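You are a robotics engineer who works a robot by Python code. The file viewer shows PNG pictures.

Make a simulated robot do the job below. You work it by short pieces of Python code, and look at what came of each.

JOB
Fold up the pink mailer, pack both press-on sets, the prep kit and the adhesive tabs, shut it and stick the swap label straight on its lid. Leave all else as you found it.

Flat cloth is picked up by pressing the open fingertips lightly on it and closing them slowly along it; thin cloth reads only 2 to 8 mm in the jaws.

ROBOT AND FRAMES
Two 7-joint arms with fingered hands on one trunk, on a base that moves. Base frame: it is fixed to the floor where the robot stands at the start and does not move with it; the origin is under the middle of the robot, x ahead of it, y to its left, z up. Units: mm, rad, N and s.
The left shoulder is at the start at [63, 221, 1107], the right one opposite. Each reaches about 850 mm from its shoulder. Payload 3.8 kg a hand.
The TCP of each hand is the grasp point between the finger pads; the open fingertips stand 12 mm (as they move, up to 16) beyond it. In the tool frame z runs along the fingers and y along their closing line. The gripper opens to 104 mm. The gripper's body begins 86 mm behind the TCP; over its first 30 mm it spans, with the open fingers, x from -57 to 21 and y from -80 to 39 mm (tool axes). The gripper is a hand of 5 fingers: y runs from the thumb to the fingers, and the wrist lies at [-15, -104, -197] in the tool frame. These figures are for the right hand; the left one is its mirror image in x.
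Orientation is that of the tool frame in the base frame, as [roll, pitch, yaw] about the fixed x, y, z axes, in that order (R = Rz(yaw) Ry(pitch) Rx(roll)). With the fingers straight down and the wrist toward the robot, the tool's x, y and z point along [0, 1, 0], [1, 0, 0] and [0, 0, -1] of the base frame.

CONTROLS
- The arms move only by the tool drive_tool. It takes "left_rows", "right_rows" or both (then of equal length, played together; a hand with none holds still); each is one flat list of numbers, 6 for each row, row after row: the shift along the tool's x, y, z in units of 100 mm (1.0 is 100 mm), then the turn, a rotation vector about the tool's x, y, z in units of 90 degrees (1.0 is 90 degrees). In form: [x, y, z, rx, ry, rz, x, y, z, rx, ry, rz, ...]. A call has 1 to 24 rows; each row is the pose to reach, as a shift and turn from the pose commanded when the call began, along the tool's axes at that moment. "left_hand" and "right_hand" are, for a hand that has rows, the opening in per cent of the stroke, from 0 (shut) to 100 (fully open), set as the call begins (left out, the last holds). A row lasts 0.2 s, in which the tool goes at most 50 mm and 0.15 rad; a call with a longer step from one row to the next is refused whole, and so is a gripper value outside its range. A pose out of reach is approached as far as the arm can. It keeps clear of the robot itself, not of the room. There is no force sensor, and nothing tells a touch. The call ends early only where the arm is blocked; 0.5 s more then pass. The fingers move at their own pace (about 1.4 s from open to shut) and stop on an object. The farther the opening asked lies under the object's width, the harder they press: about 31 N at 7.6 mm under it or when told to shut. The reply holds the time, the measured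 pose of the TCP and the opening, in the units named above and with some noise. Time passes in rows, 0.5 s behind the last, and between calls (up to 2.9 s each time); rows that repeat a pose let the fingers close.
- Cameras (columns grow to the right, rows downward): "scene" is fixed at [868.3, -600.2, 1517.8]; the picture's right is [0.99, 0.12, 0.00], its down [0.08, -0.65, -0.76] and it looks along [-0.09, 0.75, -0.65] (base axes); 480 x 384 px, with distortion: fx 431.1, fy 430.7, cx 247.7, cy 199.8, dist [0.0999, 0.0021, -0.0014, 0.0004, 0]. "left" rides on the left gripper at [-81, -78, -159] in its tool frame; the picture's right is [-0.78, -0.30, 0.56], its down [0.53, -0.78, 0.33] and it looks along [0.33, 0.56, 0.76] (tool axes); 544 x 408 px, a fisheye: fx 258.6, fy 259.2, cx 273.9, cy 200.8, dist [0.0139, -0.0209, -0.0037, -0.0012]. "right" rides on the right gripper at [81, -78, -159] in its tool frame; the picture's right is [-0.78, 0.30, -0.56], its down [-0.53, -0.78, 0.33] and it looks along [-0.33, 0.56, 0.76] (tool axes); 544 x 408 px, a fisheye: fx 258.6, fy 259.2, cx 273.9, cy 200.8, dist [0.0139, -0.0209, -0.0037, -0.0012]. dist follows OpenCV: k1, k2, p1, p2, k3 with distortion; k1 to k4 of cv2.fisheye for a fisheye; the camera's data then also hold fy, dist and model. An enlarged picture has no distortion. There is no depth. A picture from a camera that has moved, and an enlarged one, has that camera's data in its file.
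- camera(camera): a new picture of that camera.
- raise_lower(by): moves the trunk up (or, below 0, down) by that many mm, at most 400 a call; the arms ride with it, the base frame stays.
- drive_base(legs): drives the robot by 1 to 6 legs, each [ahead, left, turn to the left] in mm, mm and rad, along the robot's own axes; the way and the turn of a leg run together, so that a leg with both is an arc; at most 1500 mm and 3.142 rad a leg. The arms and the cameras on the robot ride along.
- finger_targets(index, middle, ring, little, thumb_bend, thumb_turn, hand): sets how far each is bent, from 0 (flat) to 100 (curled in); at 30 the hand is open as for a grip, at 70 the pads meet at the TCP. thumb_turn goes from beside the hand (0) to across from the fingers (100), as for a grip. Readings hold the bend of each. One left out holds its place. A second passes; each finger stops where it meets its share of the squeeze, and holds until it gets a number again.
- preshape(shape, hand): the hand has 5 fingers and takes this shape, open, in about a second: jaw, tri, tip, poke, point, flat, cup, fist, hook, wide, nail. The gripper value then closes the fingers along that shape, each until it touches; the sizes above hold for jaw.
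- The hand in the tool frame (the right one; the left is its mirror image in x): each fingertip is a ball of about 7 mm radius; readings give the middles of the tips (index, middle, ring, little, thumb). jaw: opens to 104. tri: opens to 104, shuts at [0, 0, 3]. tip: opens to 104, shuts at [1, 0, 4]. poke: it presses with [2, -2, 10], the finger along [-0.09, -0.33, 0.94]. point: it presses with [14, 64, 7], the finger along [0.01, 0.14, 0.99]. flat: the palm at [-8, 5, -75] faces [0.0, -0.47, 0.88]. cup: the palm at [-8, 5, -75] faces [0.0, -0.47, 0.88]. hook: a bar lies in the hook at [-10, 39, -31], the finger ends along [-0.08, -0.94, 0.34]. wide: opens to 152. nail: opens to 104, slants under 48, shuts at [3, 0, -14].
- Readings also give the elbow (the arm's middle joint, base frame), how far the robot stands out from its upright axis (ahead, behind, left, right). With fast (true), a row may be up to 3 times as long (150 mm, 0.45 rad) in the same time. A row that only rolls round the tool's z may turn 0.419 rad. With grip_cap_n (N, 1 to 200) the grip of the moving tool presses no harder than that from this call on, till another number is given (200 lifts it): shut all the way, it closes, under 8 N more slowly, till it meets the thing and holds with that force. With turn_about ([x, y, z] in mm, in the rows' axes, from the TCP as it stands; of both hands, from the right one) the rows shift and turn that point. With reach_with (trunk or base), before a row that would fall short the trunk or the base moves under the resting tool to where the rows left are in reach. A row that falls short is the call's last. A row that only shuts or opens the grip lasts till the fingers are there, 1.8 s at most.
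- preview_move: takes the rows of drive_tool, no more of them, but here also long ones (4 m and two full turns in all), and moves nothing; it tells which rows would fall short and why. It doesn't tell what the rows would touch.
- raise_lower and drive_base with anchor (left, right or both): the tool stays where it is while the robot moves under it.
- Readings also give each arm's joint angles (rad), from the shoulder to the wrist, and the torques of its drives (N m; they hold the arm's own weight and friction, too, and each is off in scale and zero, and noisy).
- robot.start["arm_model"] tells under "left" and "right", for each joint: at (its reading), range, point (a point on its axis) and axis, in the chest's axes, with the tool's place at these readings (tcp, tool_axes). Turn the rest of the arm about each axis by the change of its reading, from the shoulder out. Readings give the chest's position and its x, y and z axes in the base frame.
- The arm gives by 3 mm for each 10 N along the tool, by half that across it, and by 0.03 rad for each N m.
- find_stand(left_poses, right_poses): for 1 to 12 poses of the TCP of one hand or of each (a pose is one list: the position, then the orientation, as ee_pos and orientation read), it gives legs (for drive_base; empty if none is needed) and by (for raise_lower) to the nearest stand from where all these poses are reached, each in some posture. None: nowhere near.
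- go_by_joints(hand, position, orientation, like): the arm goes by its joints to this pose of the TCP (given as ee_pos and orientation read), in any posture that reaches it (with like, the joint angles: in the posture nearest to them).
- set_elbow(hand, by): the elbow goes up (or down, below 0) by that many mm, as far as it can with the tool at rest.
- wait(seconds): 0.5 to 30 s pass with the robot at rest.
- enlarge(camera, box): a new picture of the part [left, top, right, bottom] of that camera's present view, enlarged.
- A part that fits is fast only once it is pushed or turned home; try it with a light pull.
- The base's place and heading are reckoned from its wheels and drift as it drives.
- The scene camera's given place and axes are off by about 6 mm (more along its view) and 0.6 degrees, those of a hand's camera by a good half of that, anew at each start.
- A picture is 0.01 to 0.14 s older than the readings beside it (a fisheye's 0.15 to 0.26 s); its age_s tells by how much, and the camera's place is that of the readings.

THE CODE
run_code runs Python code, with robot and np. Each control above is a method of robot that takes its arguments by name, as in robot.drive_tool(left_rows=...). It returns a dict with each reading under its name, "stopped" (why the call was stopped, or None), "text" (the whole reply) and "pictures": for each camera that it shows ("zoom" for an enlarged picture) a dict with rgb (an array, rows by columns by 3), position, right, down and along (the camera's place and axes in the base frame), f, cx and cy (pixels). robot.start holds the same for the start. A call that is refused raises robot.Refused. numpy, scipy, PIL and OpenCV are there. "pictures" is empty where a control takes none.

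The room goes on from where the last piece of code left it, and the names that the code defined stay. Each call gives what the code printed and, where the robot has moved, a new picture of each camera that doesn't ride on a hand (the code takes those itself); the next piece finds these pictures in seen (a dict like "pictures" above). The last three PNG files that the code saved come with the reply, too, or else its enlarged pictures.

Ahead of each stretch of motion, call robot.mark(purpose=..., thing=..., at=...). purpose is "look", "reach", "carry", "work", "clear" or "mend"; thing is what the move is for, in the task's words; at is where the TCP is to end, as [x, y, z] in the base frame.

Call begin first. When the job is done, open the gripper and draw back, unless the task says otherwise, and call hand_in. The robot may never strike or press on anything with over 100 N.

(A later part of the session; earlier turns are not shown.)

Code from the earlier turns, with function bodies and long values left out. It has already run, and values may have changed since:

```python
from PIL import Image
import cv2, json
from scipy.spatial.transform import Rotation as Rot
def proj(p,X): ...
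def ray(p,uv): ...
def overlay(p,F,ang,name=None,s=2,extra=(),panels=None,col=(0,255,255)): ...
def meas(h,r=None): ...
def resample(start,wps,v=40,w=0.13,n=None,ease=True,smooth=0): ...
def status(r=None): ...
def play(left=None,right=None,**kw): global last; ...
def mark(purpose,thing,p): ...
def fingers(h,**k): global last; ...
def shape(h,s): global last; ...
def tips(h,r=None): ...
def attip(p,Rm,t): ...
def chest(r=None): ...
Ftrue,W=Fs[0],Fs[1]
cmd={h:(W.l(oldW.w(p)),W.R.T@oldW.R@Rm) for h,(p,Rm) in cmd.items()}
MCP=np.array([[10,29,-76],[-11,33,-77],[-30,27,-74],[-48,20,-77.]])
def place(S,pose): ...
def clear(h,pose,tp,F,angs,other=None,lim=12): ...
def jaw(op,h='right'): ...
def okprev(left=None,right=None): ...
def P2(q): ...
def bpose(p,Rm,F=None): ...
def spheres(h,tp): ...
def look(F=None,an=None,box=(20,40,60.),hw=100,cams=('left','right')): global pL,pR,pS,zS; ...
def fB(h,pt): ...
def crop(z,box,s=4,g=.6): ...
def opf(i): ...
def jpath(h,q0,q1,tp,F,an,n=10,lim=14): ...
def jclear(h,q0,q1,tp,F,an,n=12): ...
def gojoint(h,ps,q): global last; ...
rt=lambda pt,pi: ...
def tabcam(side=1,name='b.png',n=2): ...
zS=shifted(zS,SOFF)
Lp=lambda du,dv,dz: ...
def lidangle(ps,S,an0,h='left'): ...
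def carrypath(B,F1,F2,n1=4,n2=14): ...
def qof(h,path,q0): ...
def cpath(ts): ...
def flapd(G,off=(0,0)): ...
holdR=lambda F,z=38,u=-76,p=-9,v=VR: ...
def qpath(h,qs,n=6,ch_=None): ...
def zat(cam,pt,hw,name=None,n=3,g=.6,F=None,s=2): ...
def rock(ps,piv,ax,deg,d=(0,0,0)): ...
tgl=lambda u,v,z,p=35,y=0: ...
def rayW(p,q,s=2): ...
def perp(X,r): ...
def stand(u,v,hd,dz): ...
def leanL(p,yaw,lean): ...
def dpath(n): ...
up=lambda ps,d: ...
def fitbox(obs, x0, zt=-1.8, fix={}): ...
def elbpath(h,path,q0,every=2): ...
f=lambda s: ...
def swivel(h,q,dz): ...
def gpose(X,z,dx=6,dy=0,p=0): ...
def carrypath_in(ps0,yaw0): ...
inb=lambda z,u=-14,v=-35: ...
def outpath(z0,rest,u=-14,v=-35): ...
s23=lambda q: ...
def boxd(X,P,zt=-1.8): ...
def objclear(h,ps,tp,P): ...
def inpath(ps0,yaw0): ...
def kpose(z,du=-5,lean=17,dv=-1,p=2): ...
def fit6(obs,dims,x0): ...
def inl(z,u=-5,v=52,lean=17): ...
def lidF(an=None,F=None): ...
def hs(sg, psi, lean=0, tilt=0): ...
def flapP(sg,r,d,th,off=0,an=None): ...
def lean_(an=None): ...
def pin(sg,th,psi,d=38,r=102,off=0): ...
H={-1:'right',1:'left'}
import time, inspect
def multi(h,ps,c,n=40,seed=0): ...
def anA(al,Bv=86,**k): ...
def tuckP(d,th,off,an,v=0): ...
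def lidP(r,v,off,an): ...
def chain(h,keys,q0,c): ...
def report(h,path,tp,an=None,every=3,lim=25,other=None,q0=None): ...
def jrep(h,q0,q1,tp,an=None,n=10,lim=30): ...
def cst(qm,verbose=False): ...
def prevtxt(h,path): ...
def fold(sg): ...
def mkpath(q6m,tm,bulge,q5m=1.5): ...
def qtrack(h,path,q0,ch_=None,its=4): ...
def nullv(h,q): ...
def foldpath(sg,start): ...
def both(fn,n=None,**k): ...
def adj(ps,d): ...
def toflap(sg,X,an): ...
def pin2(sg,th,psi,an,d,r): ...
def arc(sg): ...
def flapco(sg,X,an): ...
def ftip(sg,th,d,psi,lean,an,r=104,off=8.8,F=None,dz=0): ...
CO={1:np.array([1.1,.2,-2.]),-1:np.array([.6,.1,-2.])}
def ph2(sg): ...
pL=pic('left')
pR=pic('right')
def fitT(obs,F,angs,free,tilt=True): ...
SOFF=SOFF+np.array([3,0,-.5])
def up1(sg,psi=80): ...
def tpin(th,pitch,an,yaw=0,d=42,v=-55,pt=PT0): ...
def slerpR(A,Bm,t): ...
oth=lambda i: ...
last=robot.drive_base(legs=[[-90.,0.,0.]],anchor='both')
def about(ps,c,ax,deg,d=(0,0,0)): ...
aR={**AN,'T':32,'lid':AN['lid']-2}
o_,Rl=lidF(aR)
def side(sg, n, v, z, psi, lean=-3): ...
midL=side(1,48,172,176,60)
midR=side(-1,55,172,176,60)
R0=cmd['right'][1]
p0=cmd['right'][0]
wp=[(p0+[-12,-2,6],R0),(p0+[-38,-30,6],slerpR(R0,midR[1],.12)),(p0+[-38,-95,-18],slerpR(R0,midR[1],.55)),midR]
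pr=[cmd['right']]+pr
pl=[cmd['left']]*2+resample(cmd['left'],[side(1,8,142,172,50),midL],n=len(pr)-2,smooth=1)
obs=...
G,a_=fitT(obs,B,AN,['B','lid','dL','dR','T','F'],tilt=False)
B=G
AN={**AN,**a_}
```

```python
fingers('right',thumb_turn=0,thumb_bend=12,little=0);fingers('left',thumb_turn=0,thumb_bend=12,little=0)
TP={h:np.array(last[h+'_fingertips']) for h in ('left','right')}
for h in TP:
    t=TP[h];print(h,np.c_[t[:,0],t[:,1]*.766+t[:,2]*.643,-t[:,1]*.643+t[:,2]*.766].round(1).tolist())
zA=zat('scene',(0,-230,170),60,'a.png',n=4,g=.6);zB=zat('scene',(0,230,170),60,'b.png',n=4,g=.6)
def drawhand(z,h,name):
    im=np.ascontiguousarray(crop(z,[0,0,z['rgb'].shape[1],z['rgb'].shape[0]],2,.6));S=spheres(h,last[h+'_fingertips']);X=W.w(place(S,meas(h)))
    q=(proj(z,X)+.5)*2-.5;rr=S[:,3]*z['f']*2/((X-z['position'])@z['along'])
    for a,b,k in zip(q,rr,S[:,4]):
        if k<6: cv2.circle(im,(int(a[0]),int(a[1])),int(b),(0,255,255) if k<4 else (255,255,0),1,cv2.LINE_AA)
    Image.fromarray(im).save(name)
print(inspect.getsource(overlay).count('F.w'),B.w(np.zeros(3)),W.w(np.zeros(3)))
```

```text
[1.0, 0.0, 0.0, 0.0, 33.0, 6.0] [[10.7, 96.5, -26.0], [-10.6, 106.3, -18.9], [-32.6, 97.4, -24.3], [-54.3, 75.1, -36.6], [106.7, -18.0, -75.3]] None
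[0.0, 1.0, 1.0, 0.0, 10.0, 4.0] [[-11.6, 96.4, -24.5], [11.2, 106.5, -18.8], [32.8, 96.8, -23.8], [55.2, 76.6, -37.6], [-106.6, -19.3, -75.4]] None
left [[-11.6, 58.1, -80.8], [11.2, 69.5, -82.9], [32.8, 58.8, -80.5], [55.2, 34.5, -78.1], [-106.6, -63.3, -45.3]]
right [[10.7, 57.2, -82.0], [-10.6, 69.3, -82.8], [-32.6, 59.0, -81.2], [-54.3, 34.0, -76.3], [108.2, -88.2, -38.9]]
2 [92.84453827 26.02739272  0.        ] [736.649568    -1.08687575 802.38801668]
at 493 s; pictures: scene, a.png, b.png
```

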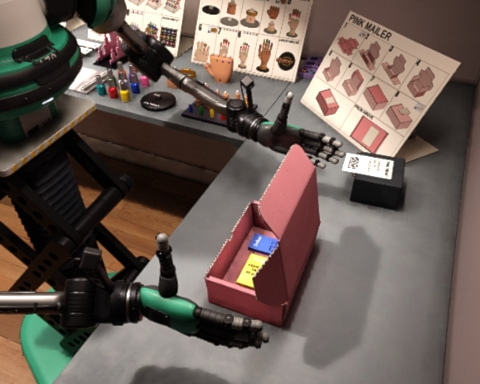

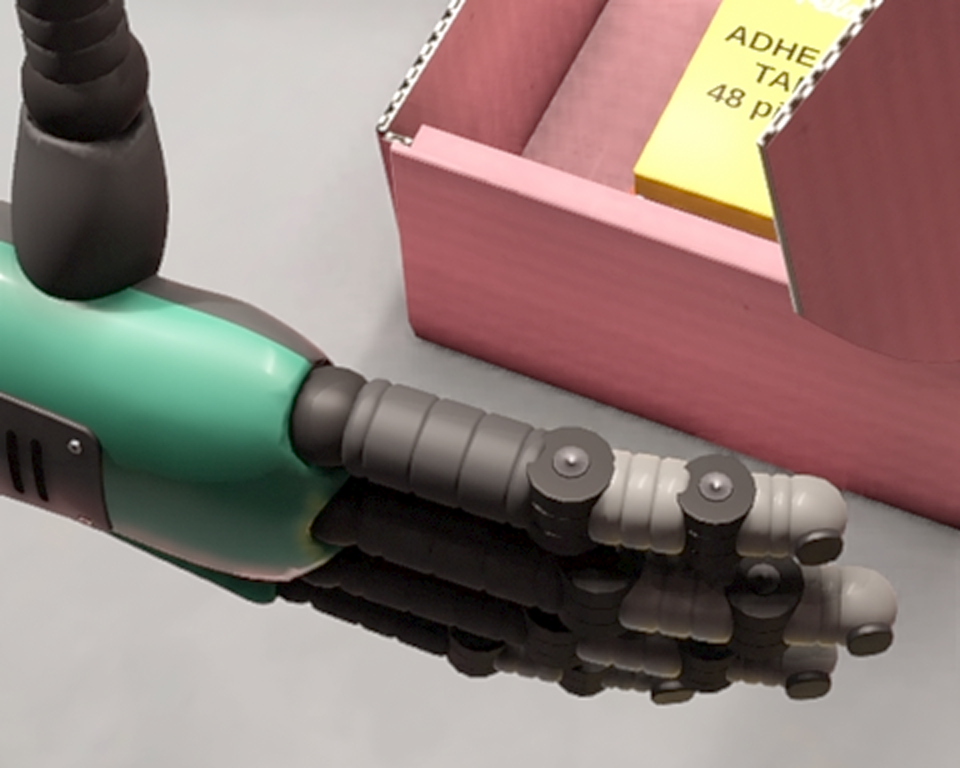

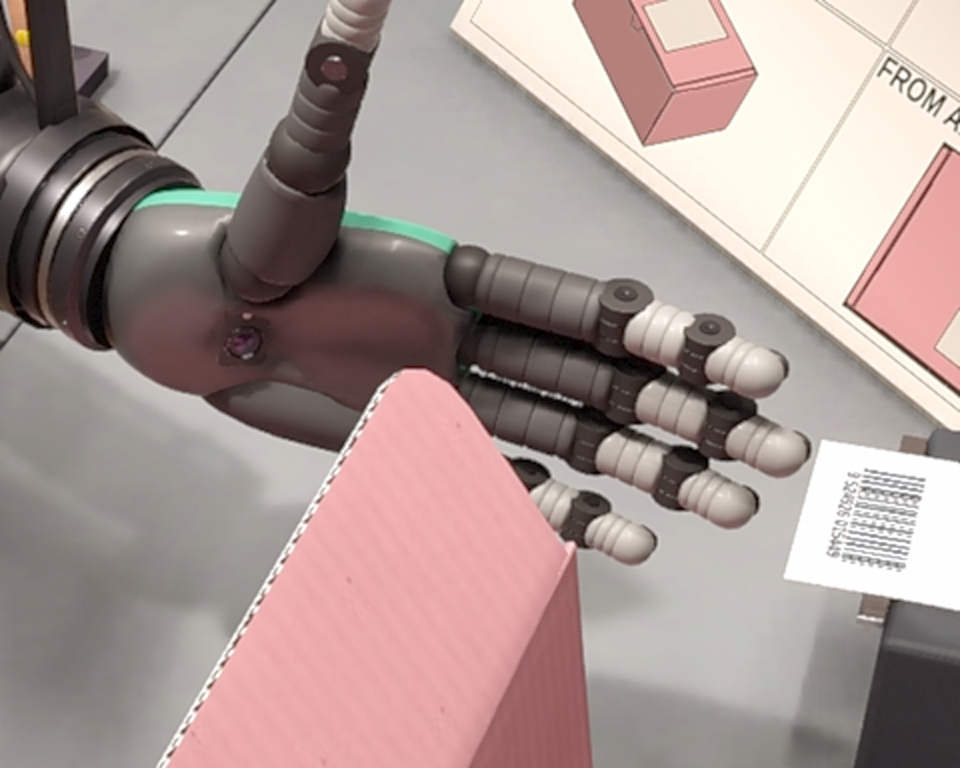

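```python
def ontool(z,q,h,x):
    p,Rm=meas(h);d=ray(z,(np.array(q,float)+.5)/2-.5)@W.R@Rm;o=(W.l(z['position'])-p)@Rm;X=o+d*((x-o[0])/d[0]);return np.array([X[1]*.766+X[2]*.643,-X[1]*.643+X[2]*.766]).round(1)
for nm,q,x in (('mcp',(333,413),10.5),('pip',(571,462),19),('dip',(716,487),18),('tip',(812,512),10.5),('prox in',(440,398),10.5),('prox out',(425,490),10.5),('palm in',(250,308),5),('dist in',(790,477),10.5),('dist out',(785,553),10.5)): print(nm,ontool(zA,q,'right',x))
print('left')
for nm,q,x in (('mcp',(468,272),-10.5),('pip',(627,293),-19),('dip',(710,327),-18),('tip',(762,372),-10.5)): print(nm,ontool(zB,q,'left',x))
```

```text
mcp [-401.9 -562.2]
pip [-422.8 -571.9]
dip [-437.  -574.9]
tip [-447.8 -572. ]
prox in [-410.4 -568. ]
prox out [-413.7 -558.5]
palm in [-390.9 -566. ]
dist in [-444.5 -574.6]
dist out [-447.2 -566.9]
left
mcp [ -24.7 1262.7]
pip [ -37.8 1287.7]
dip [ -52.8 1288.7]
tip [ -70.3 1275.2]
at 493 s; pictures: none, as the robot has not moved
```

```python
def ontool(z,q,h,x):
    p,Rm=meas(h);d=ray(z,(np.array(q,float)+.5)/2-.5)@Rm;o=(z['position']-p)@Rm;X=o+d*((x-o[0])/d[0]);return np.array([X[1]*.766+X[2]*.643,-X[1]*.643+X[2]*.766]).round(1)
for nm,q,x in (('mcp',(333,413),10.5),('pip',(571,462),19),('dip',(716,487),18),('tip',(812,512),10.5),('prox in',(440,398),10.5),('prox out',(425,490),10.5),('palm in',(250,308),5),('dist in',(790,477),10.5),('dist out',(785,553),10.5)): print(nm,ontool(zA,q,'right',x))
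print('left')
for nm,q,x in (('mcp',(468,272),-10.5),('pip',(627,293),-19),('dip',(710,327),-18),('tip',(762,372),-10.5)): print(nm,ontool(zB,q,'left',x))
```

```text
mcp [-32.9 -79.9]
pip [ 11.8 -85.7]
dip [ 37.5 -84.4]
tip [ 54.4 -81. ]
prox in [-15.  -72.7]
prox out [-13.  -91.5]
palm in [-54.8 -58.1]
dist in [ 49.5 -74.9]
dist out [ 51.2 -90. ]
left
mcp [-30.7 -82.4]
pip [ 14.8 -86.8]
dip [ 40.  -86.5]
tip [ 57.3 -85.8]
at 493 s; pictures: none, as the robot has not moved
```

```python
def am(a,m,x=0): return np.array([x,a*.766-m*.643,a*.643+m*.766])
PSIF=49.5;TILT=2
def padR(sg,lean=0): return hs(sg,PSIF,lean,TILT)
print('index is more inboard than little:',[(sg*(padR(sg)@am(0,-75,-sg*50))[1]-sg*(padR(sg)@am(0,-75,0))[1]).round(1) for sg in (-1,1)])
RC=104
def padflap(sg,th,an,gap=0):
    o,Rm=lidF(an);z=(o+Rm[:,0]*RC)[2];n=63*np.sin(np.radians(th));r=(z-o[2]-n*Rm[2,2])/Rm[2,0]
    p=o+Rm@np.array([r,sg*(109.5+63*np.cos(np.radians(th))+gap),n]);return adj(bpose(*attip(p,padR(sg),am(-15,-69))),CO[sg])
def clamp(sg,an,e,dz=0,lean=0): return adj(bpose(*attip(lidP(RC,sg*(109.8-e),0,an)+[0,0,dz],padR(sg,lean),am(48,-74.8))),CO[sg])
CO={1:np.array([-.5,.5,-1.]),-1:np.array([0,-1,-1.])}
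pal,par=both(lambda sg:[padflap(sg,27,AN,7)],v=20)
pbl=resample(pal[-1],[padflap(1,t,AN) for t in (27,40,52,64,76,86)]+[clamp(1,AN,0),clamp(1,AN,9)],v=11)
pbr=resample(par[-1],[padflap(-1,t,AN) for t in (27,40,52,64,76,86)]+[clamp(-1,AN,0),clamp(-1,AN,9)],n=len(pbl))
pl=pal+pbl;pr=par+pbr
for h,p,sg in (('left',pl,1),('right',pr,-1)):
    Q=qtrack(h,p,last[h+'_joint angles']);print(h,Q[-1].round(2),[B.l(place(np.array([np.r_[am(48,-74.8),0,0]]),x)[0]).round().tolist() for x in p[::2]])
    print(clear(h,p[len(pal)-1],TP[h],B,AN,lim=15),'|',clear(h,p[-1],TP[h],B,{**AN,'dL':97,'dR':97},other=('right',pr[-1],TP['right']) if sg>0 else None,lim=15))
    for al in (66,43):
        a=anA(al,AN['B'],dL=95,dR=95);P=resample(p[-1],[clamp(sg,a,9)]);print('   ',al,qtrack(h,P,Q[-1])[-1].round(2),clear(h,clamp(sg,a,0),TP[h],B,a,lim=15))
```

```text
index is more inboard than little: [np.float64(-1.7), np.float64(-1.7)]
left [ 0.25  0.31 -0.71  1.67  2.05  0.47 -0.16] [[64.0, 231.0, 173.0], [82.0, 202.0, 174.0], [95.0, 179.0, 175.0], [88.0, 168.0, 175.0], [73.0, 154.0, 175.0], [64.0, 137.0, 175.0], [61.0, 117.0, 175.0], [61.0, 101.0, 175.0]]
dL/ring:5 dL/index:6 dL/little:9 dL/middle:9 dL/palm:13 | dL/index:-11 dL/ring:-11 dL/middle:-9 dL/little:-8 lid/middle:-8 lid/index:-6 lid/ring:-5 dL/palm:10
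    66 [ 0.18  0.33 -0.72  1.73  2.    0.48 -0.13] dL/index:-4 dL/ring:-3 lid/index:-2 dL/middle:0 dL/little:1 lid/middle:1 lid/ring:2 dL/palm:13
    43 [ 0.07  0.35 -0.72  1.76  1.82  0.49 -0.  ] dL/index:-4 dL/ring:-3 lid/index:-2 dL/middle:-1 dL/little:2 lid/middle:2 sL/little:6 iL/little:7 oL/little:7 T/index:10 T/thumb:11 eFL/little:11 lid/ring:11 F/little:12
right [ 0.63  0.7  -1.24  1.75  2.18  0.83  0.24] [[65.0, -228.0, 173.0], [82.0, -201.0, 175.0], [96.0, -180.0, 175.0], [88.0, -168.0, 175.0], [74.0, -155.0, 175.0], [64.0, -137.0, 175.0], [61.0, -117.0, 175.0], [62.0, -102.0, 175.0]]
dR/ring:5 dR/index:6 dR/middle:9 dR/little:10 dR/palm:14 | dR/index:-10 dR/ring:-10 dR/middle:-8 dR/little:-7 lid/middle:-7 lid/index:-6 lid/ring:-5 dR/palm:9
    66 [ 0.59  0.73 -1.25  1.8   2.14  0.88  0.25] dR/index:-3 dR/ring:-3 dR/little:0 dR/middle:0 lid/index:0 lid/middle:1 lid/ring:3 dR/palm:12
    43 [ 0.52  0.74 -1.29  1.83  2.05  0.93  0.3 ] dR/index:-3 dR/ring:-2 lid/index:-1 dR/middle:0 dR/little:1 lid/middle:2 sR/little:7 iR/little:8 oR/little:8 T/index:11 F/little:12 eFR/little:12 lid/ring:12
at 493 s; pictures: none, as the robot has not moved
```

```python
TILT=-1.5
pal,par=both(lambda sg:[padflap(sg,27,AN,7)],v=20)
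pbl=resample(pal[-1],[padflap(1,t,AN) for t in (27,40,52,64,76,86)]+[clamp(1,AN,0),clamp(1,AN,8)],v=11)
pbr=resample(par[-1],[padflap(-1,t,AN) for t in (27,40,52,64,76,86)]+[clamp(-1,AN,0),clamp(-1,AN,8)],n=len(pbl))
pl=pal+pbl;pr=par+pbr
tq0={h:np.array(last[h+'_joint torques']) for h in ('left','right')}
f0={h:fB(h,W.w(meas(h)[0])) for h in ('left','right')}
if okprev(pl,pr):
    mark('work','pink mailer dust flaps',pr[-1][0]);play(pl,pr);status();ch=chest()
    print(f0,{h:fB(h,W.w(meas(h)[0])) for h in ('left','right')},last['left_fingertips'],last['right_fingertips'])
    AN={**AN,'dL':96,'dR':96};look(hw=120,box=(0,0,130))
```

```text
left pos [106.4  55.  178.7] err [-0.6  2.   1.5] roterr [ 0.3 -0.1  0.6] open 165.0 q [ 0.2   0.27 -0.65  1.69  2.02  0.43 -0.14]
right pos [106.8  -3.7 178.9] err [-0.2 -1.9  1.7] roterr [-0.5 -0.  -0.4] open 165.1 q [ 0.62  0.7  -1.22  1.75  2.16  0.84  0.3 ]
t 496.8 stopped None
{'left': array([ 0.3, -0.2,  0.4]), 'right': array([-1. , -0. , -0.4])} {'left': array([-3.3, -0.1, -2.1]), 'right': array([-0.8,  0.5, -0.5])} [[-11.6, 98.6, -26.3], [11.2, 106.5, -18.8], [33.0, 98.9, -25.6], [55.5, 76.4, -37.2], [-107.9, -41.9, -87.3]] [[10.8, 97.1, -26.0], [-11.5, 105.4, -20.6], [-33.3, 98.4, -25.6], [-55.5, 75.3, -35.5], [108.2, -42.5, -86.5]]
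at 497 s; pictures: scene, s.png, l.png, r.png
```

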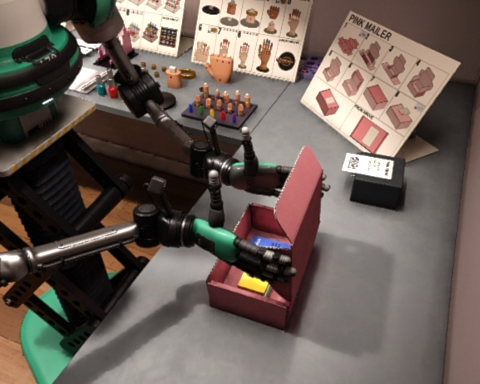

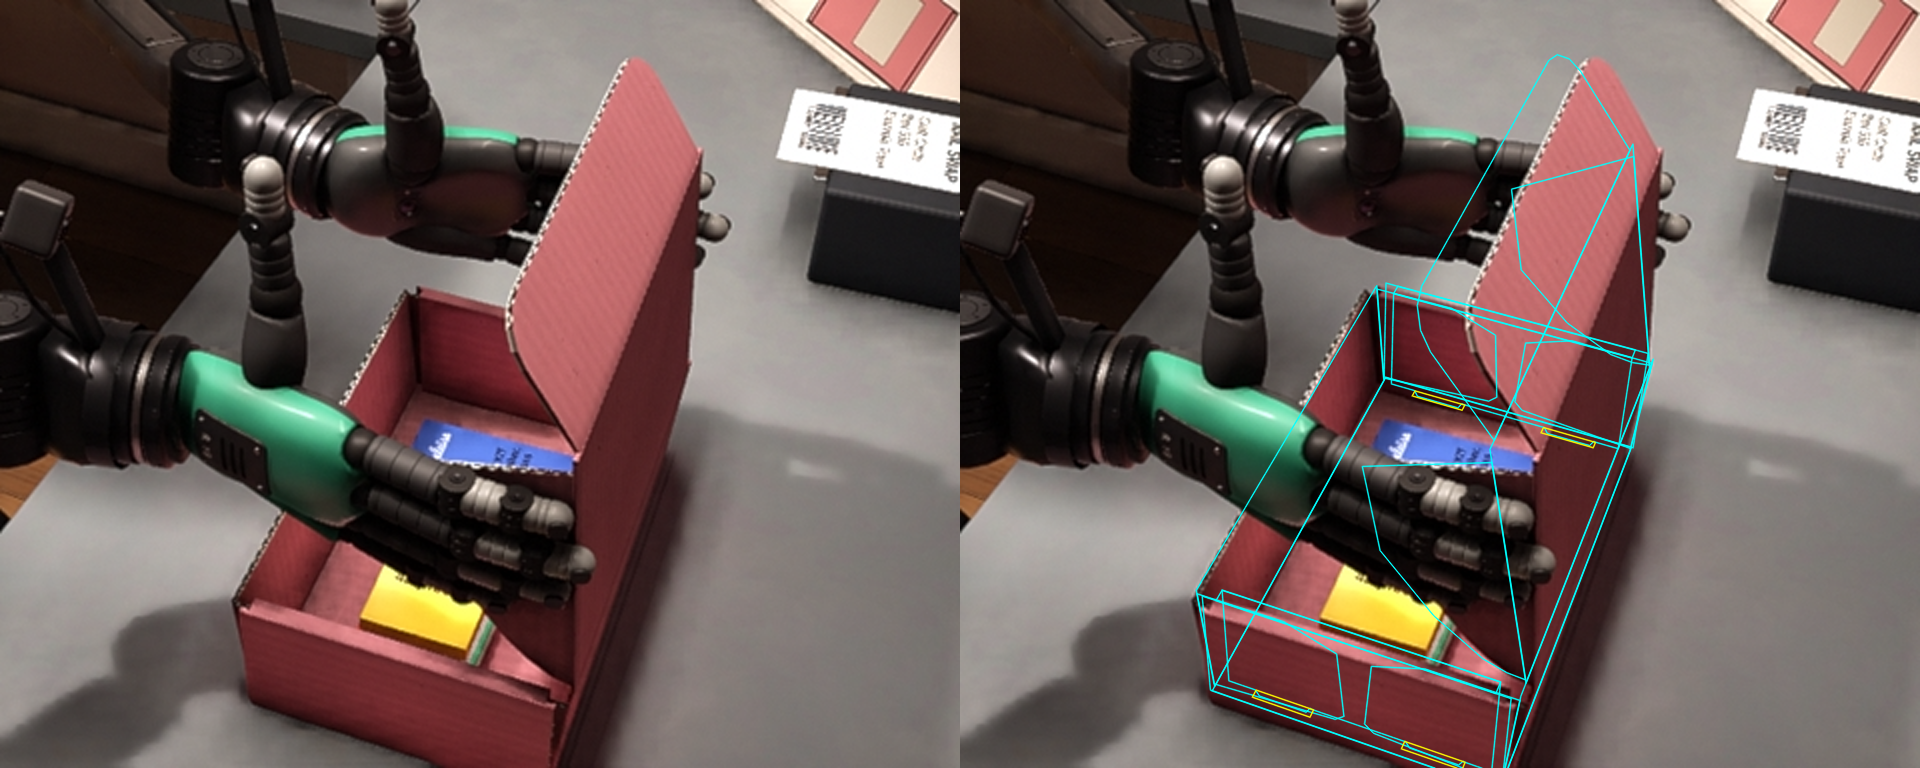

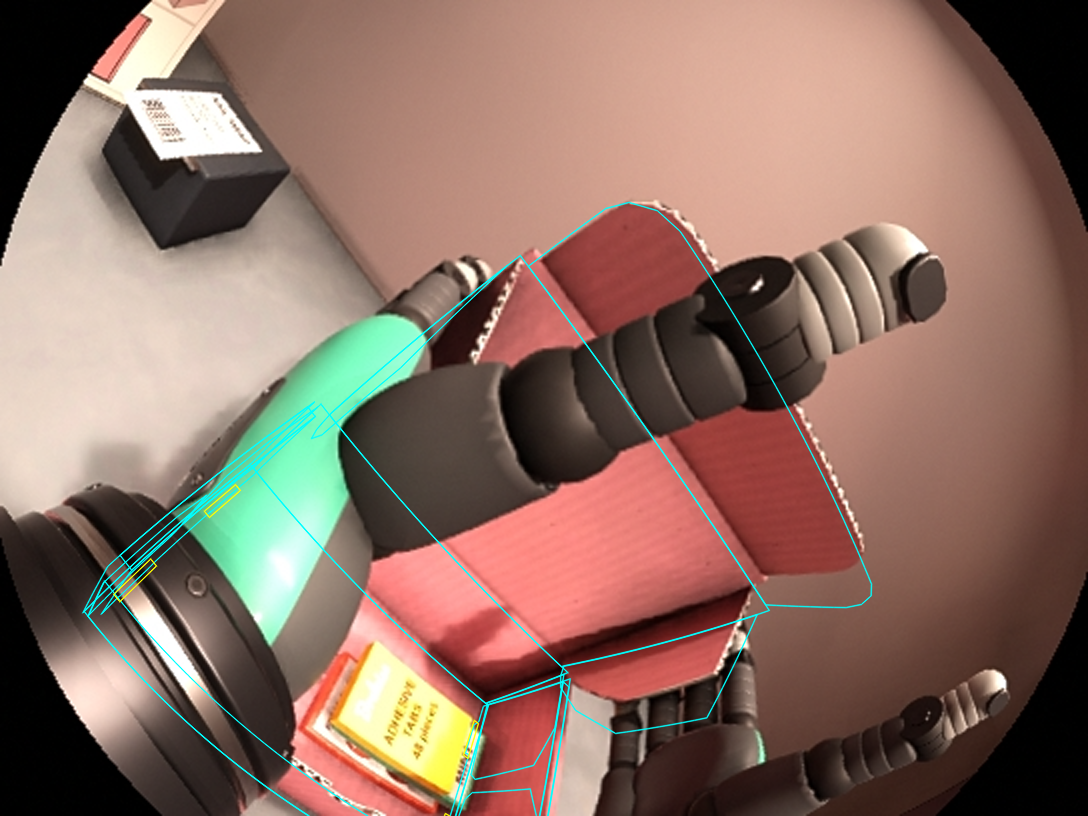

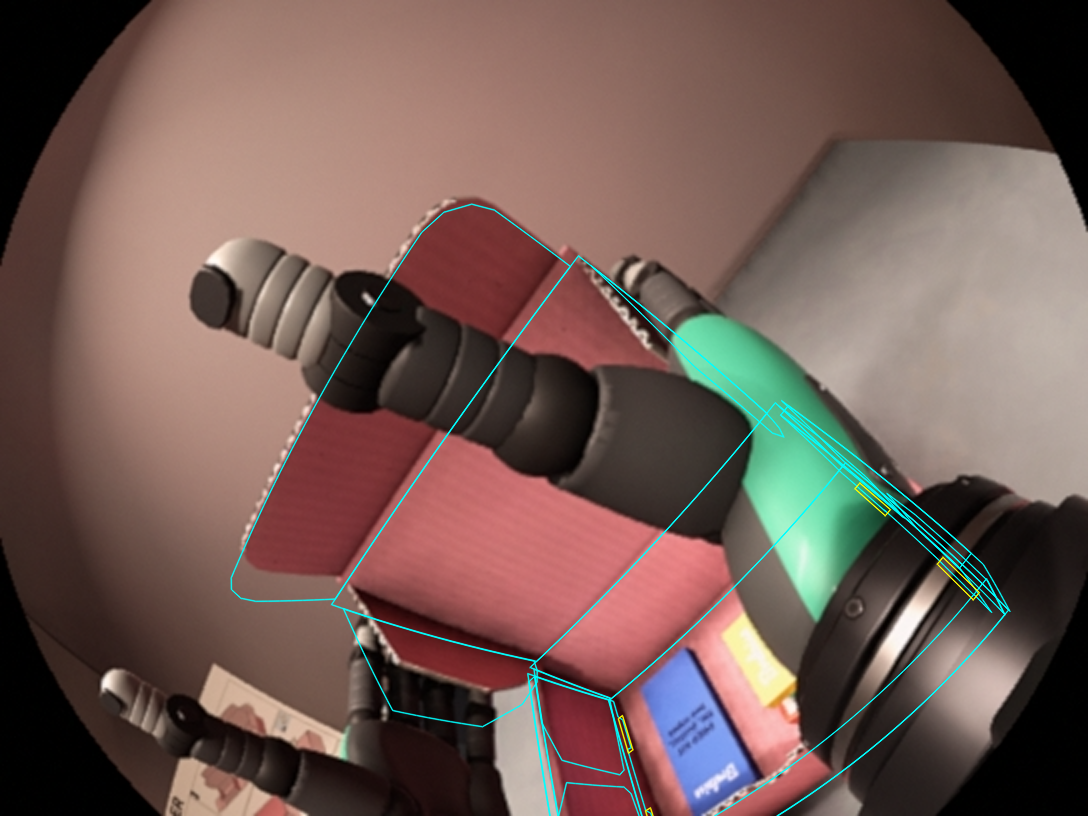

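```python
obs=[(zS,'F',(-147.5,-115.7),P2((235,601))),(zS,'F',(-147.5,115.7),P2((408,291))),(zS,'B',(148.3,115.5),P2((691,363))),(zS,'base',(-74.5,-118.5),P2((251,706))),(zS,'B',(148.3,-115.5),P2((554,702))),
(zS,'lid',(292.3,108),P2((701,149))),(zS,'lid',(292.3,-108),P2((577,457))),(zS,'T',(358.6,84),P2((628,60))),(zS,'dR',(262.9,-171.1),P2((444,464))),
(pL,'lid',(292.3,108),P2((534,250))),(pL,'B',(148.3,-115.5),P2((566,668))),(pL,'lid',(292.3,-108),P2((766,577))),(pL,'dR',(262.9,-171.1),P2((718,673))),(pL,'dR',(211.1,-171.4),P2((618,700))),(pL,'base',(74.5,-111),P2((486,702))),
(pR,'lid',(292.3,-108),P2((568,246))),(pR,'lid',(292.3,108),P2((338,577))),(pR,'B',(148.3,115.5),P2((533,665))),(pR,'dL',(262.9,171.1),P2((394,662))),(pR,'dL',(211.1,171.4),P2((488,690))),(pR,'base',(74.5,111),P2((611,698)))]
G,a_=fitT(obs,B,AN,['B','lid','dL','dR','T'])
G,a_=fitT(obs,B,AN,['B','lid','dL','dR','T'],tilt=False)
B=G;AN={**AN,**a_}
for sg in (-1,1): print(H[sg],flapco(sg,tips(H[sg]),AN)[:4].tolist())
zA=zat('scene',(60,-110,170),45,'a.png',n=4,g=.6);zB=zat('scene',(70,110,170),45,'b.png',n=4,g=.6)
```

```text
pose [94.1 23.6] 0.4 tilt -0.0 dS [ 2.   3.2 -1. ] {'B': 85.5, 'lid': 7.7, 'dL': 109.8, 'dR': 104.3, 'T': 28.8} res [1.4 0.8 1.8 2.7 4.6 1.5 3.4 2.4 3.9 0.5 2.  3.7 1.8 3.4 4.8 0.8 2.7 2.
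 1.6 1.9 4.6]
pose [94.1 23.6] 0.4 tilt -0.0 dS [ 2.   3.2 -1. ] {'B': 85.4, 'lid': 7.7, 'dL': 109.9, 'dR': 104.3, 'T': 28.8} res [1.4 0.8 1.8 2.7 4.6 1.5 3.4 2.4 3.9 0.5 2.  3.7 1.8 3.4 4.8 0.8 2.8 2.
 1.6 1.9 4.5]
right [[115.2, 5.7, -5.5], [92.4, -2.9, -4.5], [71.1, 6.9, -5.6], [50.4, 33.2, -3.5]]
left [[115.3, 0.3, -7.5], [92.0, -8.4, -3.1], [70.8, 2.3, -6.8], [49.7, 28.7, -9.9]]
at 497 s; pictures: a.png, b.png
```

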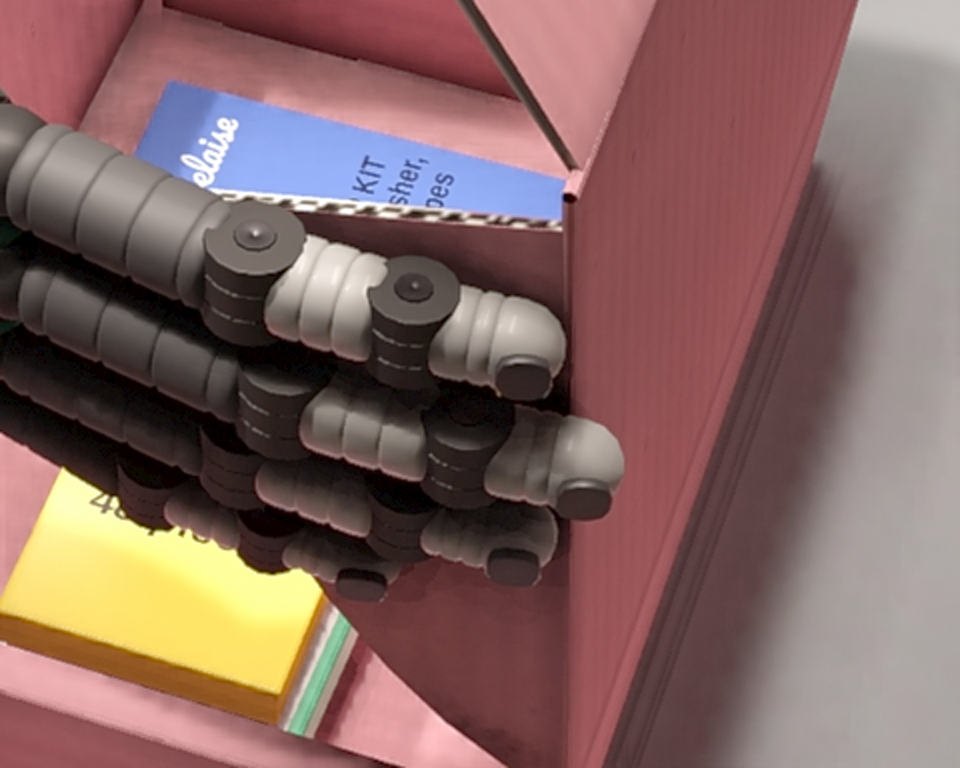

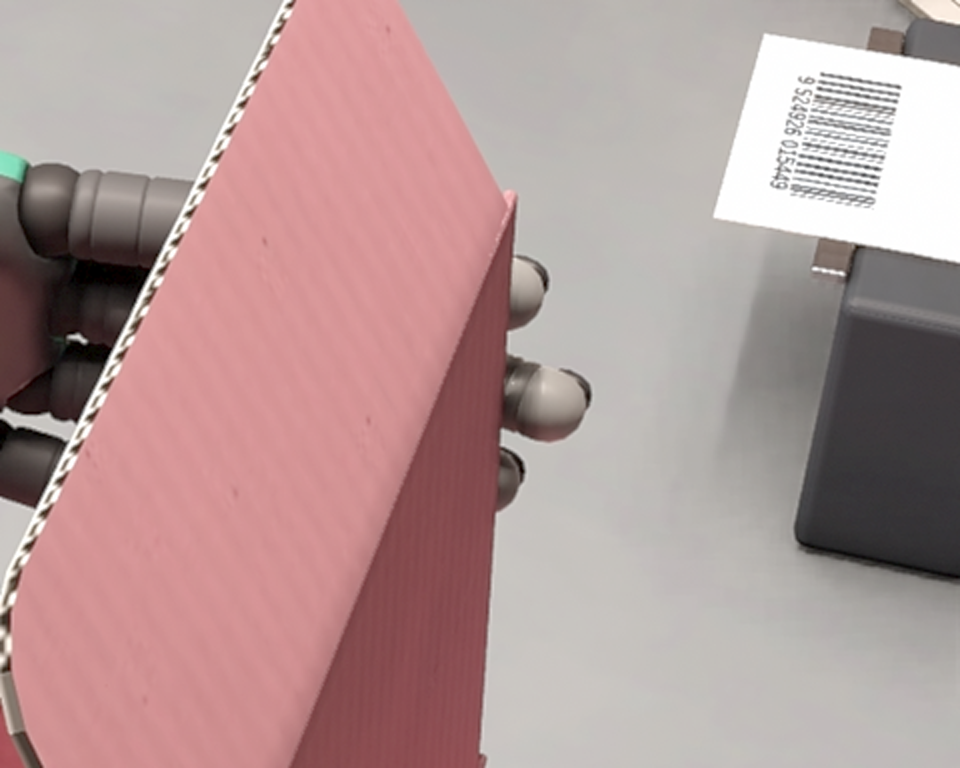

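```python
al0=180-AN['B']-AN['lid'];base={h:cmd[h] for h in ('left','right')};A0=dict(AN)
def swing(sg,al,dpsi,e,dz,rp=92):
    a=anA(al,A0['B']);c0=B.w(lidP(rp,sg*109.8,0,A0));c1=B.w(lidP(rp,sg*(109.8-e),0,a))
    return about(base[H[sg]],c0,[0,0,-sg],dpsi,c1-c0+[0,0,dz])
ks=[(al0-3,1.5,1,-1),(al0-8,3.5,2,-1.5),(73,5,2,-2),(65,5,2,-2)]
pl,pr=both(lambda sg:[swing(sg,*k) for k in ks],n=6)
print(np.degrees(Rot.from_matrix(pr[-1][1]@base['right'][1].T).as_rotvec()).round(1))
if okprev(pl,pr):
    mark('work','pink mailer lid',pr[-1][0]);play(pl,pr);status()
    AN=anA(65,A0['B'],dL=103,dR=99);look(hw=110,box=(0,0,110))
```

```text
[-0.  0.  5.]
left pos [ 67.4  58.8 170. ] err [1.1 2.3 3. ] roterr [ 0.5 -0.6  0.8] open 164.9 q [ 0.1   0.35 -0.64  1.78  1.96  0.35 -0.07]
right pos [ 65.8  -7.  168. ] err [-0.1 -1.1  1. ] roterr [-0.2 -0.3 -0.8] open 165.4 q [ 0.57  0.8  -1.26  1.85  2.06  0.82  0.39]
t 499.1 stopped None
at 500 s; pictures: scene, s.png, l.png, r.png
```

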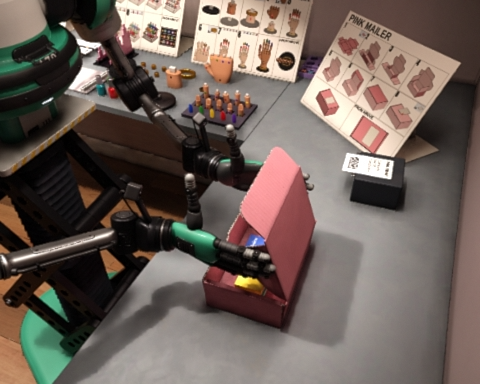

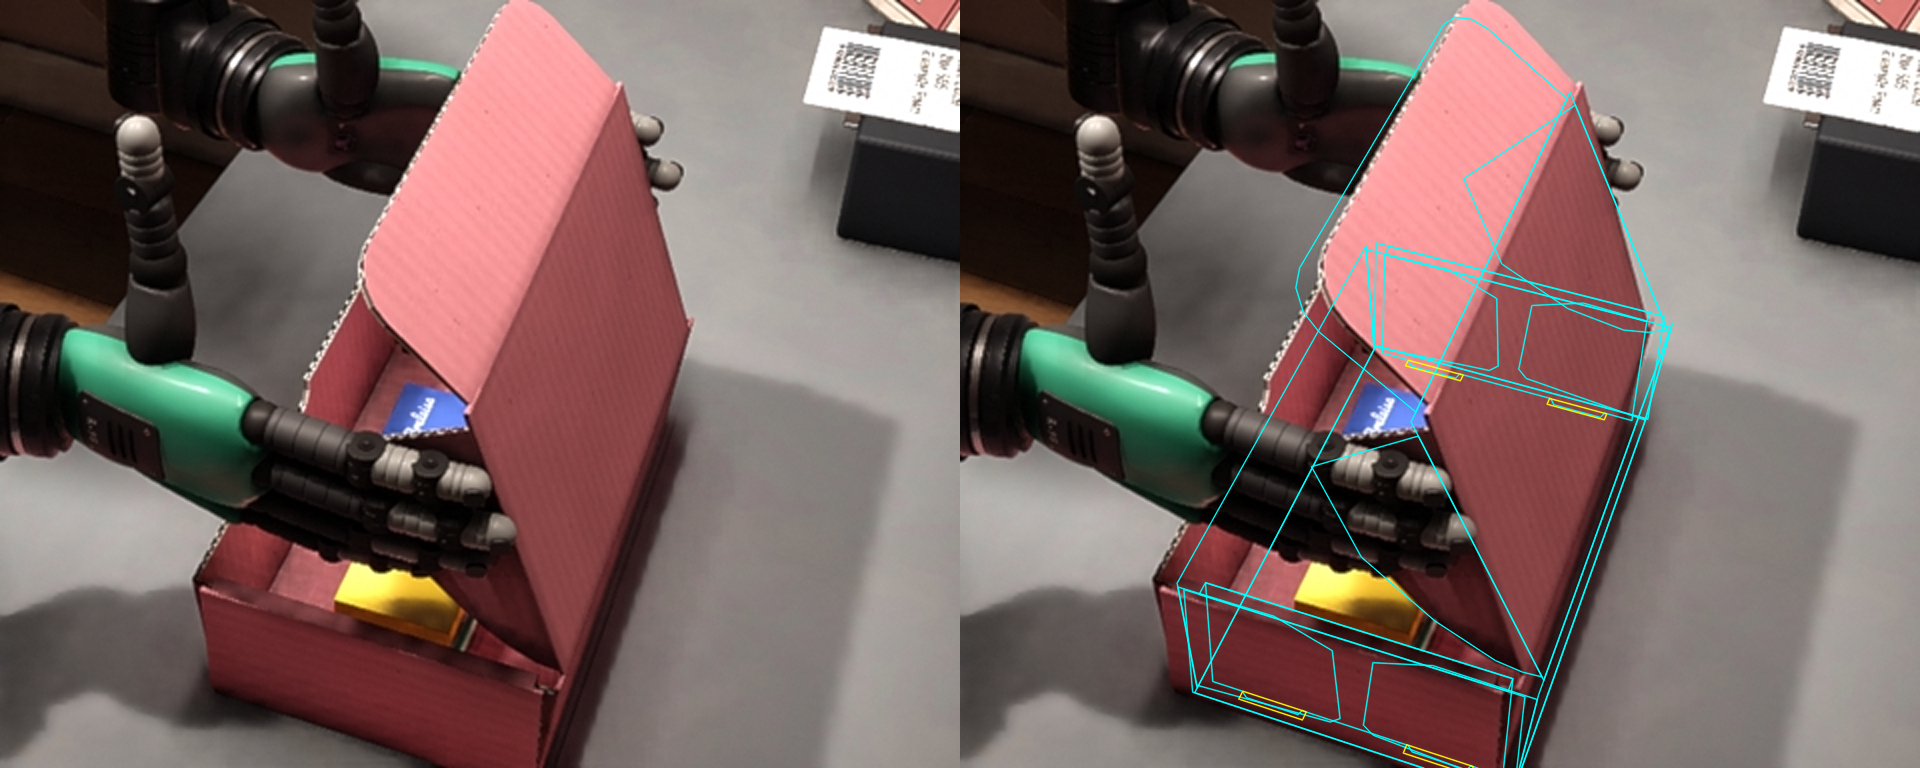

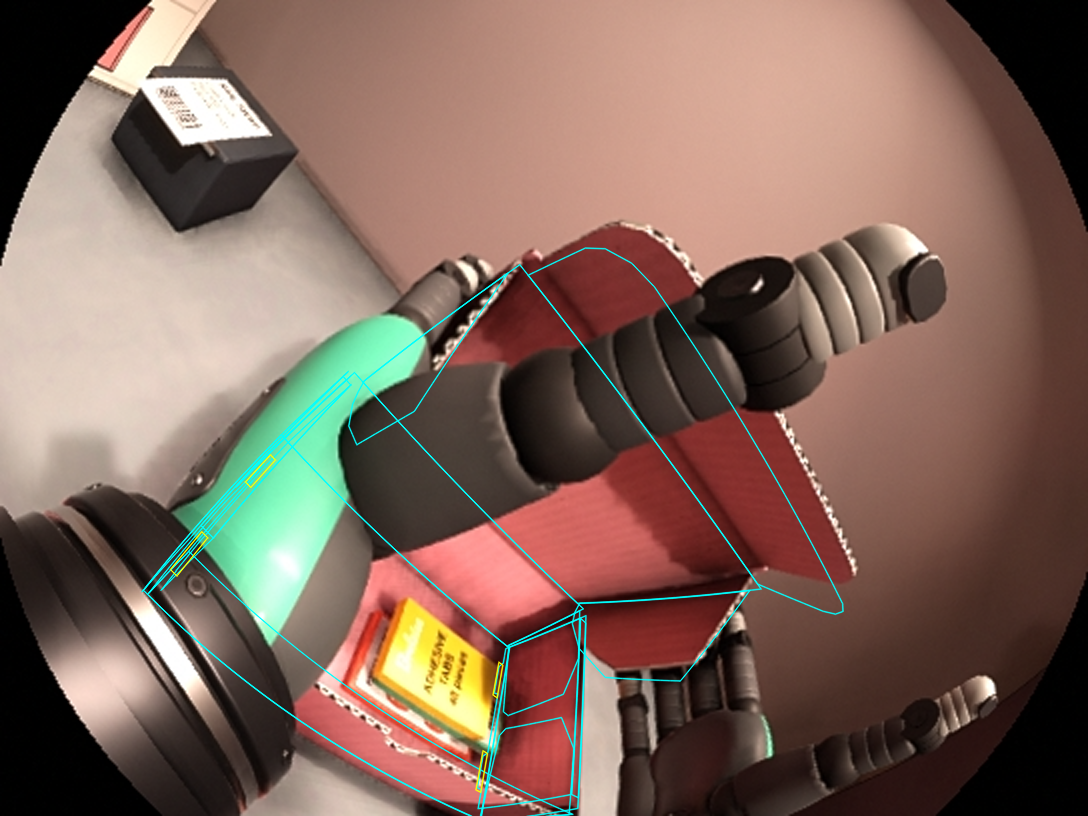

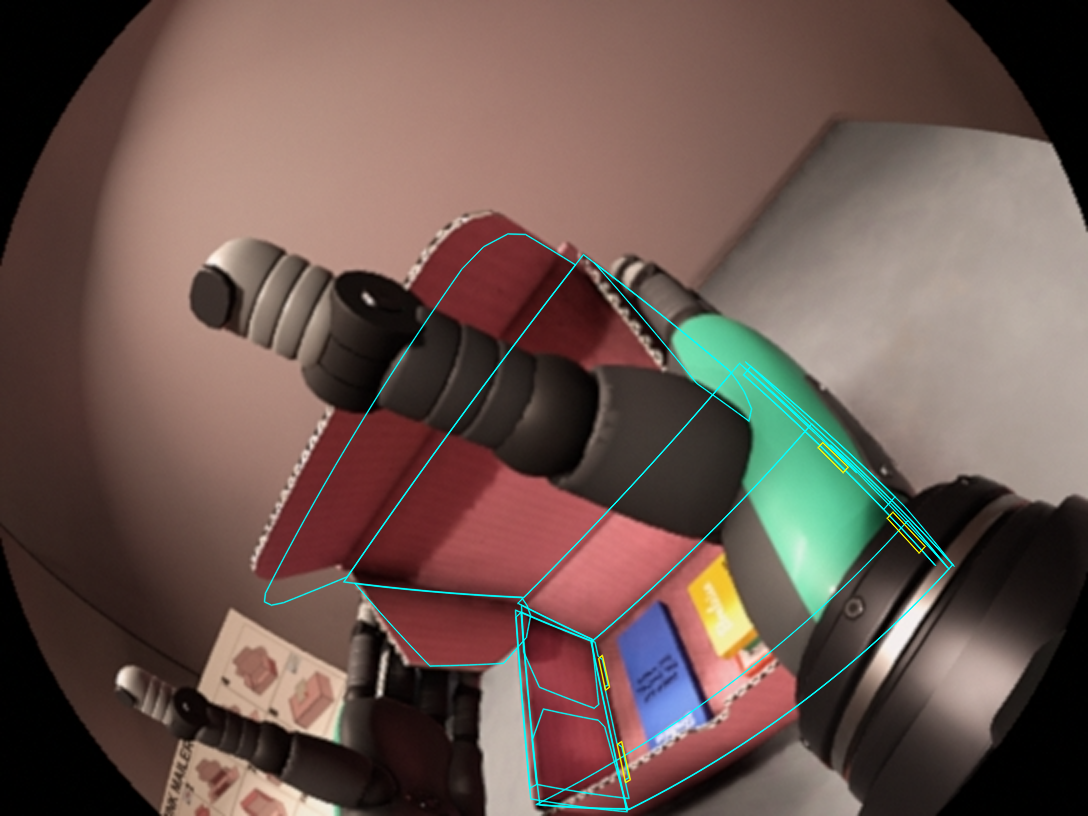

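```python
obs=[(zS,'F',(-147.5,-115.7),P2((194,578))),(zS,'B',(148.3,115.5),P2((693,319))),(zS,'base',(-74.5,-118.5),P2((211,690))),(zS,'B',(148.3,-115.5),P2((546,692))),
(zS,'lid',(292.3,108),P2((620,84))),(zS,'lid',(292.3,-108),P2((468,408))),(zS,'lid',(285.1,-108),P2((468,430))),
(pL,'lid',(292.3,108),P2((534,251))),(pL,'B',(148.3,-115.5),P2((580,604))),(pL,'lid',(292.3,-108),P2((765,568))),(pL,'dR',(262.9,-171.1),P2((697,663))),(pL,'dR',(211.1,-171.4),P2((608,671))),(pL,'base',(74.5,-111),P2((505,648))),(pL,'F',(-147.5,0),P2((393,738))),
(pR,'lid',(292.3,-108),P2((568,243))),(pR,'lid',(292.3,108),P2((339,568))),(pR,'B',(148.3,115.5),P2((520,599))),(pR,'dL',(262.9,171.1),P2((409,664))),(pR,'base',(74.5,111),P2((593,640))),(pR,'F',(-147.5,115.7),P2((538,809))),(pR,'F',(-147.5,0),P2((722,708)))]
G,a_=fitT(obs,B,AN,['B','lid','dL','dR'])
G,a_=fitT(obs,B,AN,['B','lid','dL','dR'],tilt=False)
B=G;AN={**AN,**a_};print(180-AN['B']-AN['lid'],last['left_fingertips'],last['right_fingertips'])
for sg in (-1,1): print(H[sg],flapco(sg,tips(H[sg]),AN)[:4].tolist())
zA=zat('scene',(50,-110,140),55,'a.png',n=4,g=.55)
```

```text
pose [90.  23.2] 0.7 tilt 0.3 dS [ 7.3  0.8 -0.3] {'B': 82.7, 'lid': 26.8, 'dL': 93.1, 'dR': 100.5} res [ 1.3  0.7  1.3  5.6  1.3  3.9  0.5  0.6  4.4  1.7  1.8  4.6  2.3  8.2
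  0.6  2.2  4.3  2.1  3.4  1.3 10.5]
pose [90.1 23.1] 0.7 tilt 0.0 dS [ 7.5  0.8 -0.7] {'B': 83.1, 'lid': 26.4, 'dL': 92.8, 'dR': 100.3} res [ 1.1  0.3  1.6  5.3  1.1  3.8  0.3  0.9  4.4  1.8  2.   4.4  2.6  8.3
  0.8  2.3  4.4  1.9  4.   1.  10.5]
70.43884067851559 [[-12.1, 97.3, -25.8], [10.0, 108.3, -20.1], [33.0, 98.9, -25.6], [54.9, 73.0, -34.6], [-107.9, -41.9, -87.3]] [[11.7, 98.8, -28.0], [-10.0, 108.4, -22.2], [-31.9, 99.9, -26.8], [-61.8, 81.3, -44.9], [108.2, -42.5, -86.5]]
right [[114.5, 8.1, -6.2], [90.3, 4.6, -6.4], [72.8, 21.0, -7.2], [53.1, 54.2, -15.6]]
left [[115.3, 1.9, -5.1], [90.4, -2.5, -6.1], [72.2, 15.3, -5.7], [60.3, 47.7, 0.6]]
at 500 s; pictures: a.png
```

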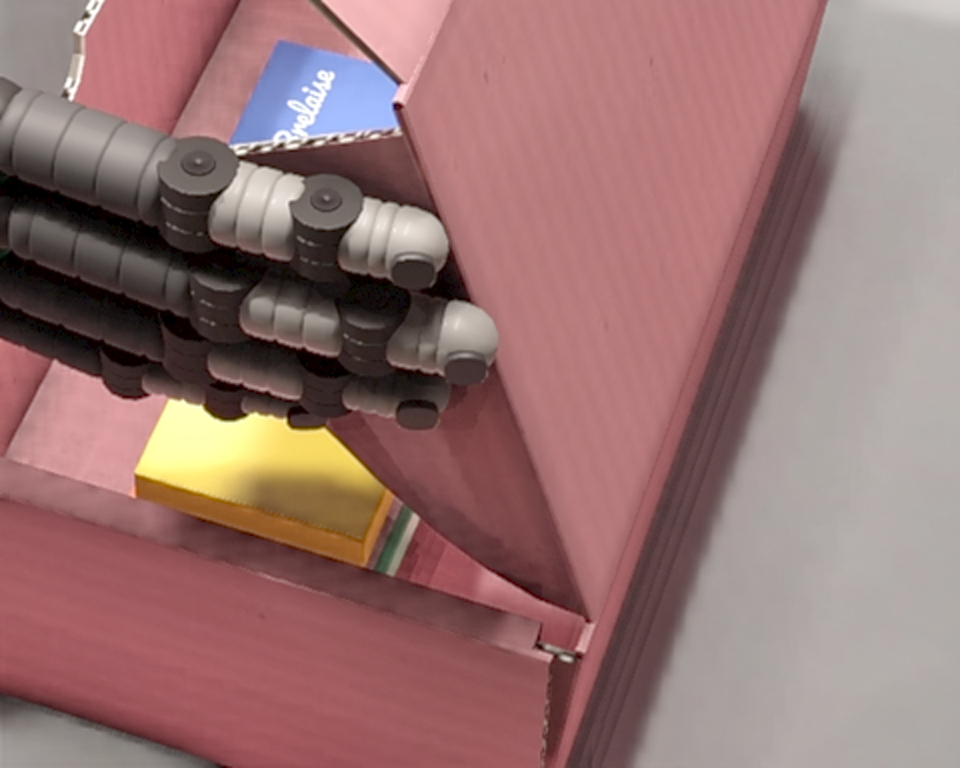

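```python
al0=180-AN['B']-AN['lid'];base={h:cmd[h] for h in ('left','right')};A0=dict(AN)
ks=[(66,-1,1,0),(60,-2.5,1.5,-.5),(54,-3,1.5,-1),(48,-3,1.5,-1)]
pl,pr=both(lambda sg:[swing(sg,*k,rp=95) for k in ks],n=6)
aX=anA(50,A0['B'],dL=95,dR=98)
for h,p in (('left',pl),('right',pr)): print(clear(h,p[-1],TP[h],B,aX,lim=15))
if okprev(pl,pr):
    mark('work','pink mailer lid',pr[-1][0]);play(pl,pr);status()
    AN=aX;SOFF=SOFF+np.array([3,1,0]);look(hw=110,box=(0,0,110))
```

```text
dL/ring:-11 dL/index:-9 dL/middle:-9 dL/little:-8 lid/index:-6 lid/middle:0 sL/little:8 iL/little:9 oL/little:11 F/little:13 eFL/little:13
dR/ring:-10 dR/middle:-9 dR/index:-8 dR/little:-5 lid/index:-1 lid/middle:4 iR/little:10 sR/little:10 F/little:12 oR/little:14
left pos [ 38.   53.  151.2] err [-0.5  2.2  3.8] roterr [ 0.4 -0.5  0.7] open 164.6 q [-0.    0.3  -0.64  1.8   1.76  0.4   0.03]
right pos [ 38.3  -3.4 149.8] err [ 0.  -2.6  2.4] roterr [-0.3 -0.5 -0.8] open 165.4 q [ 0.5   0.77 -1.28  1.87  2.    0.92  0.38]
t 501.6 stopped None
at 502 s; pictures: scene, s.png, l.png, r.png
```

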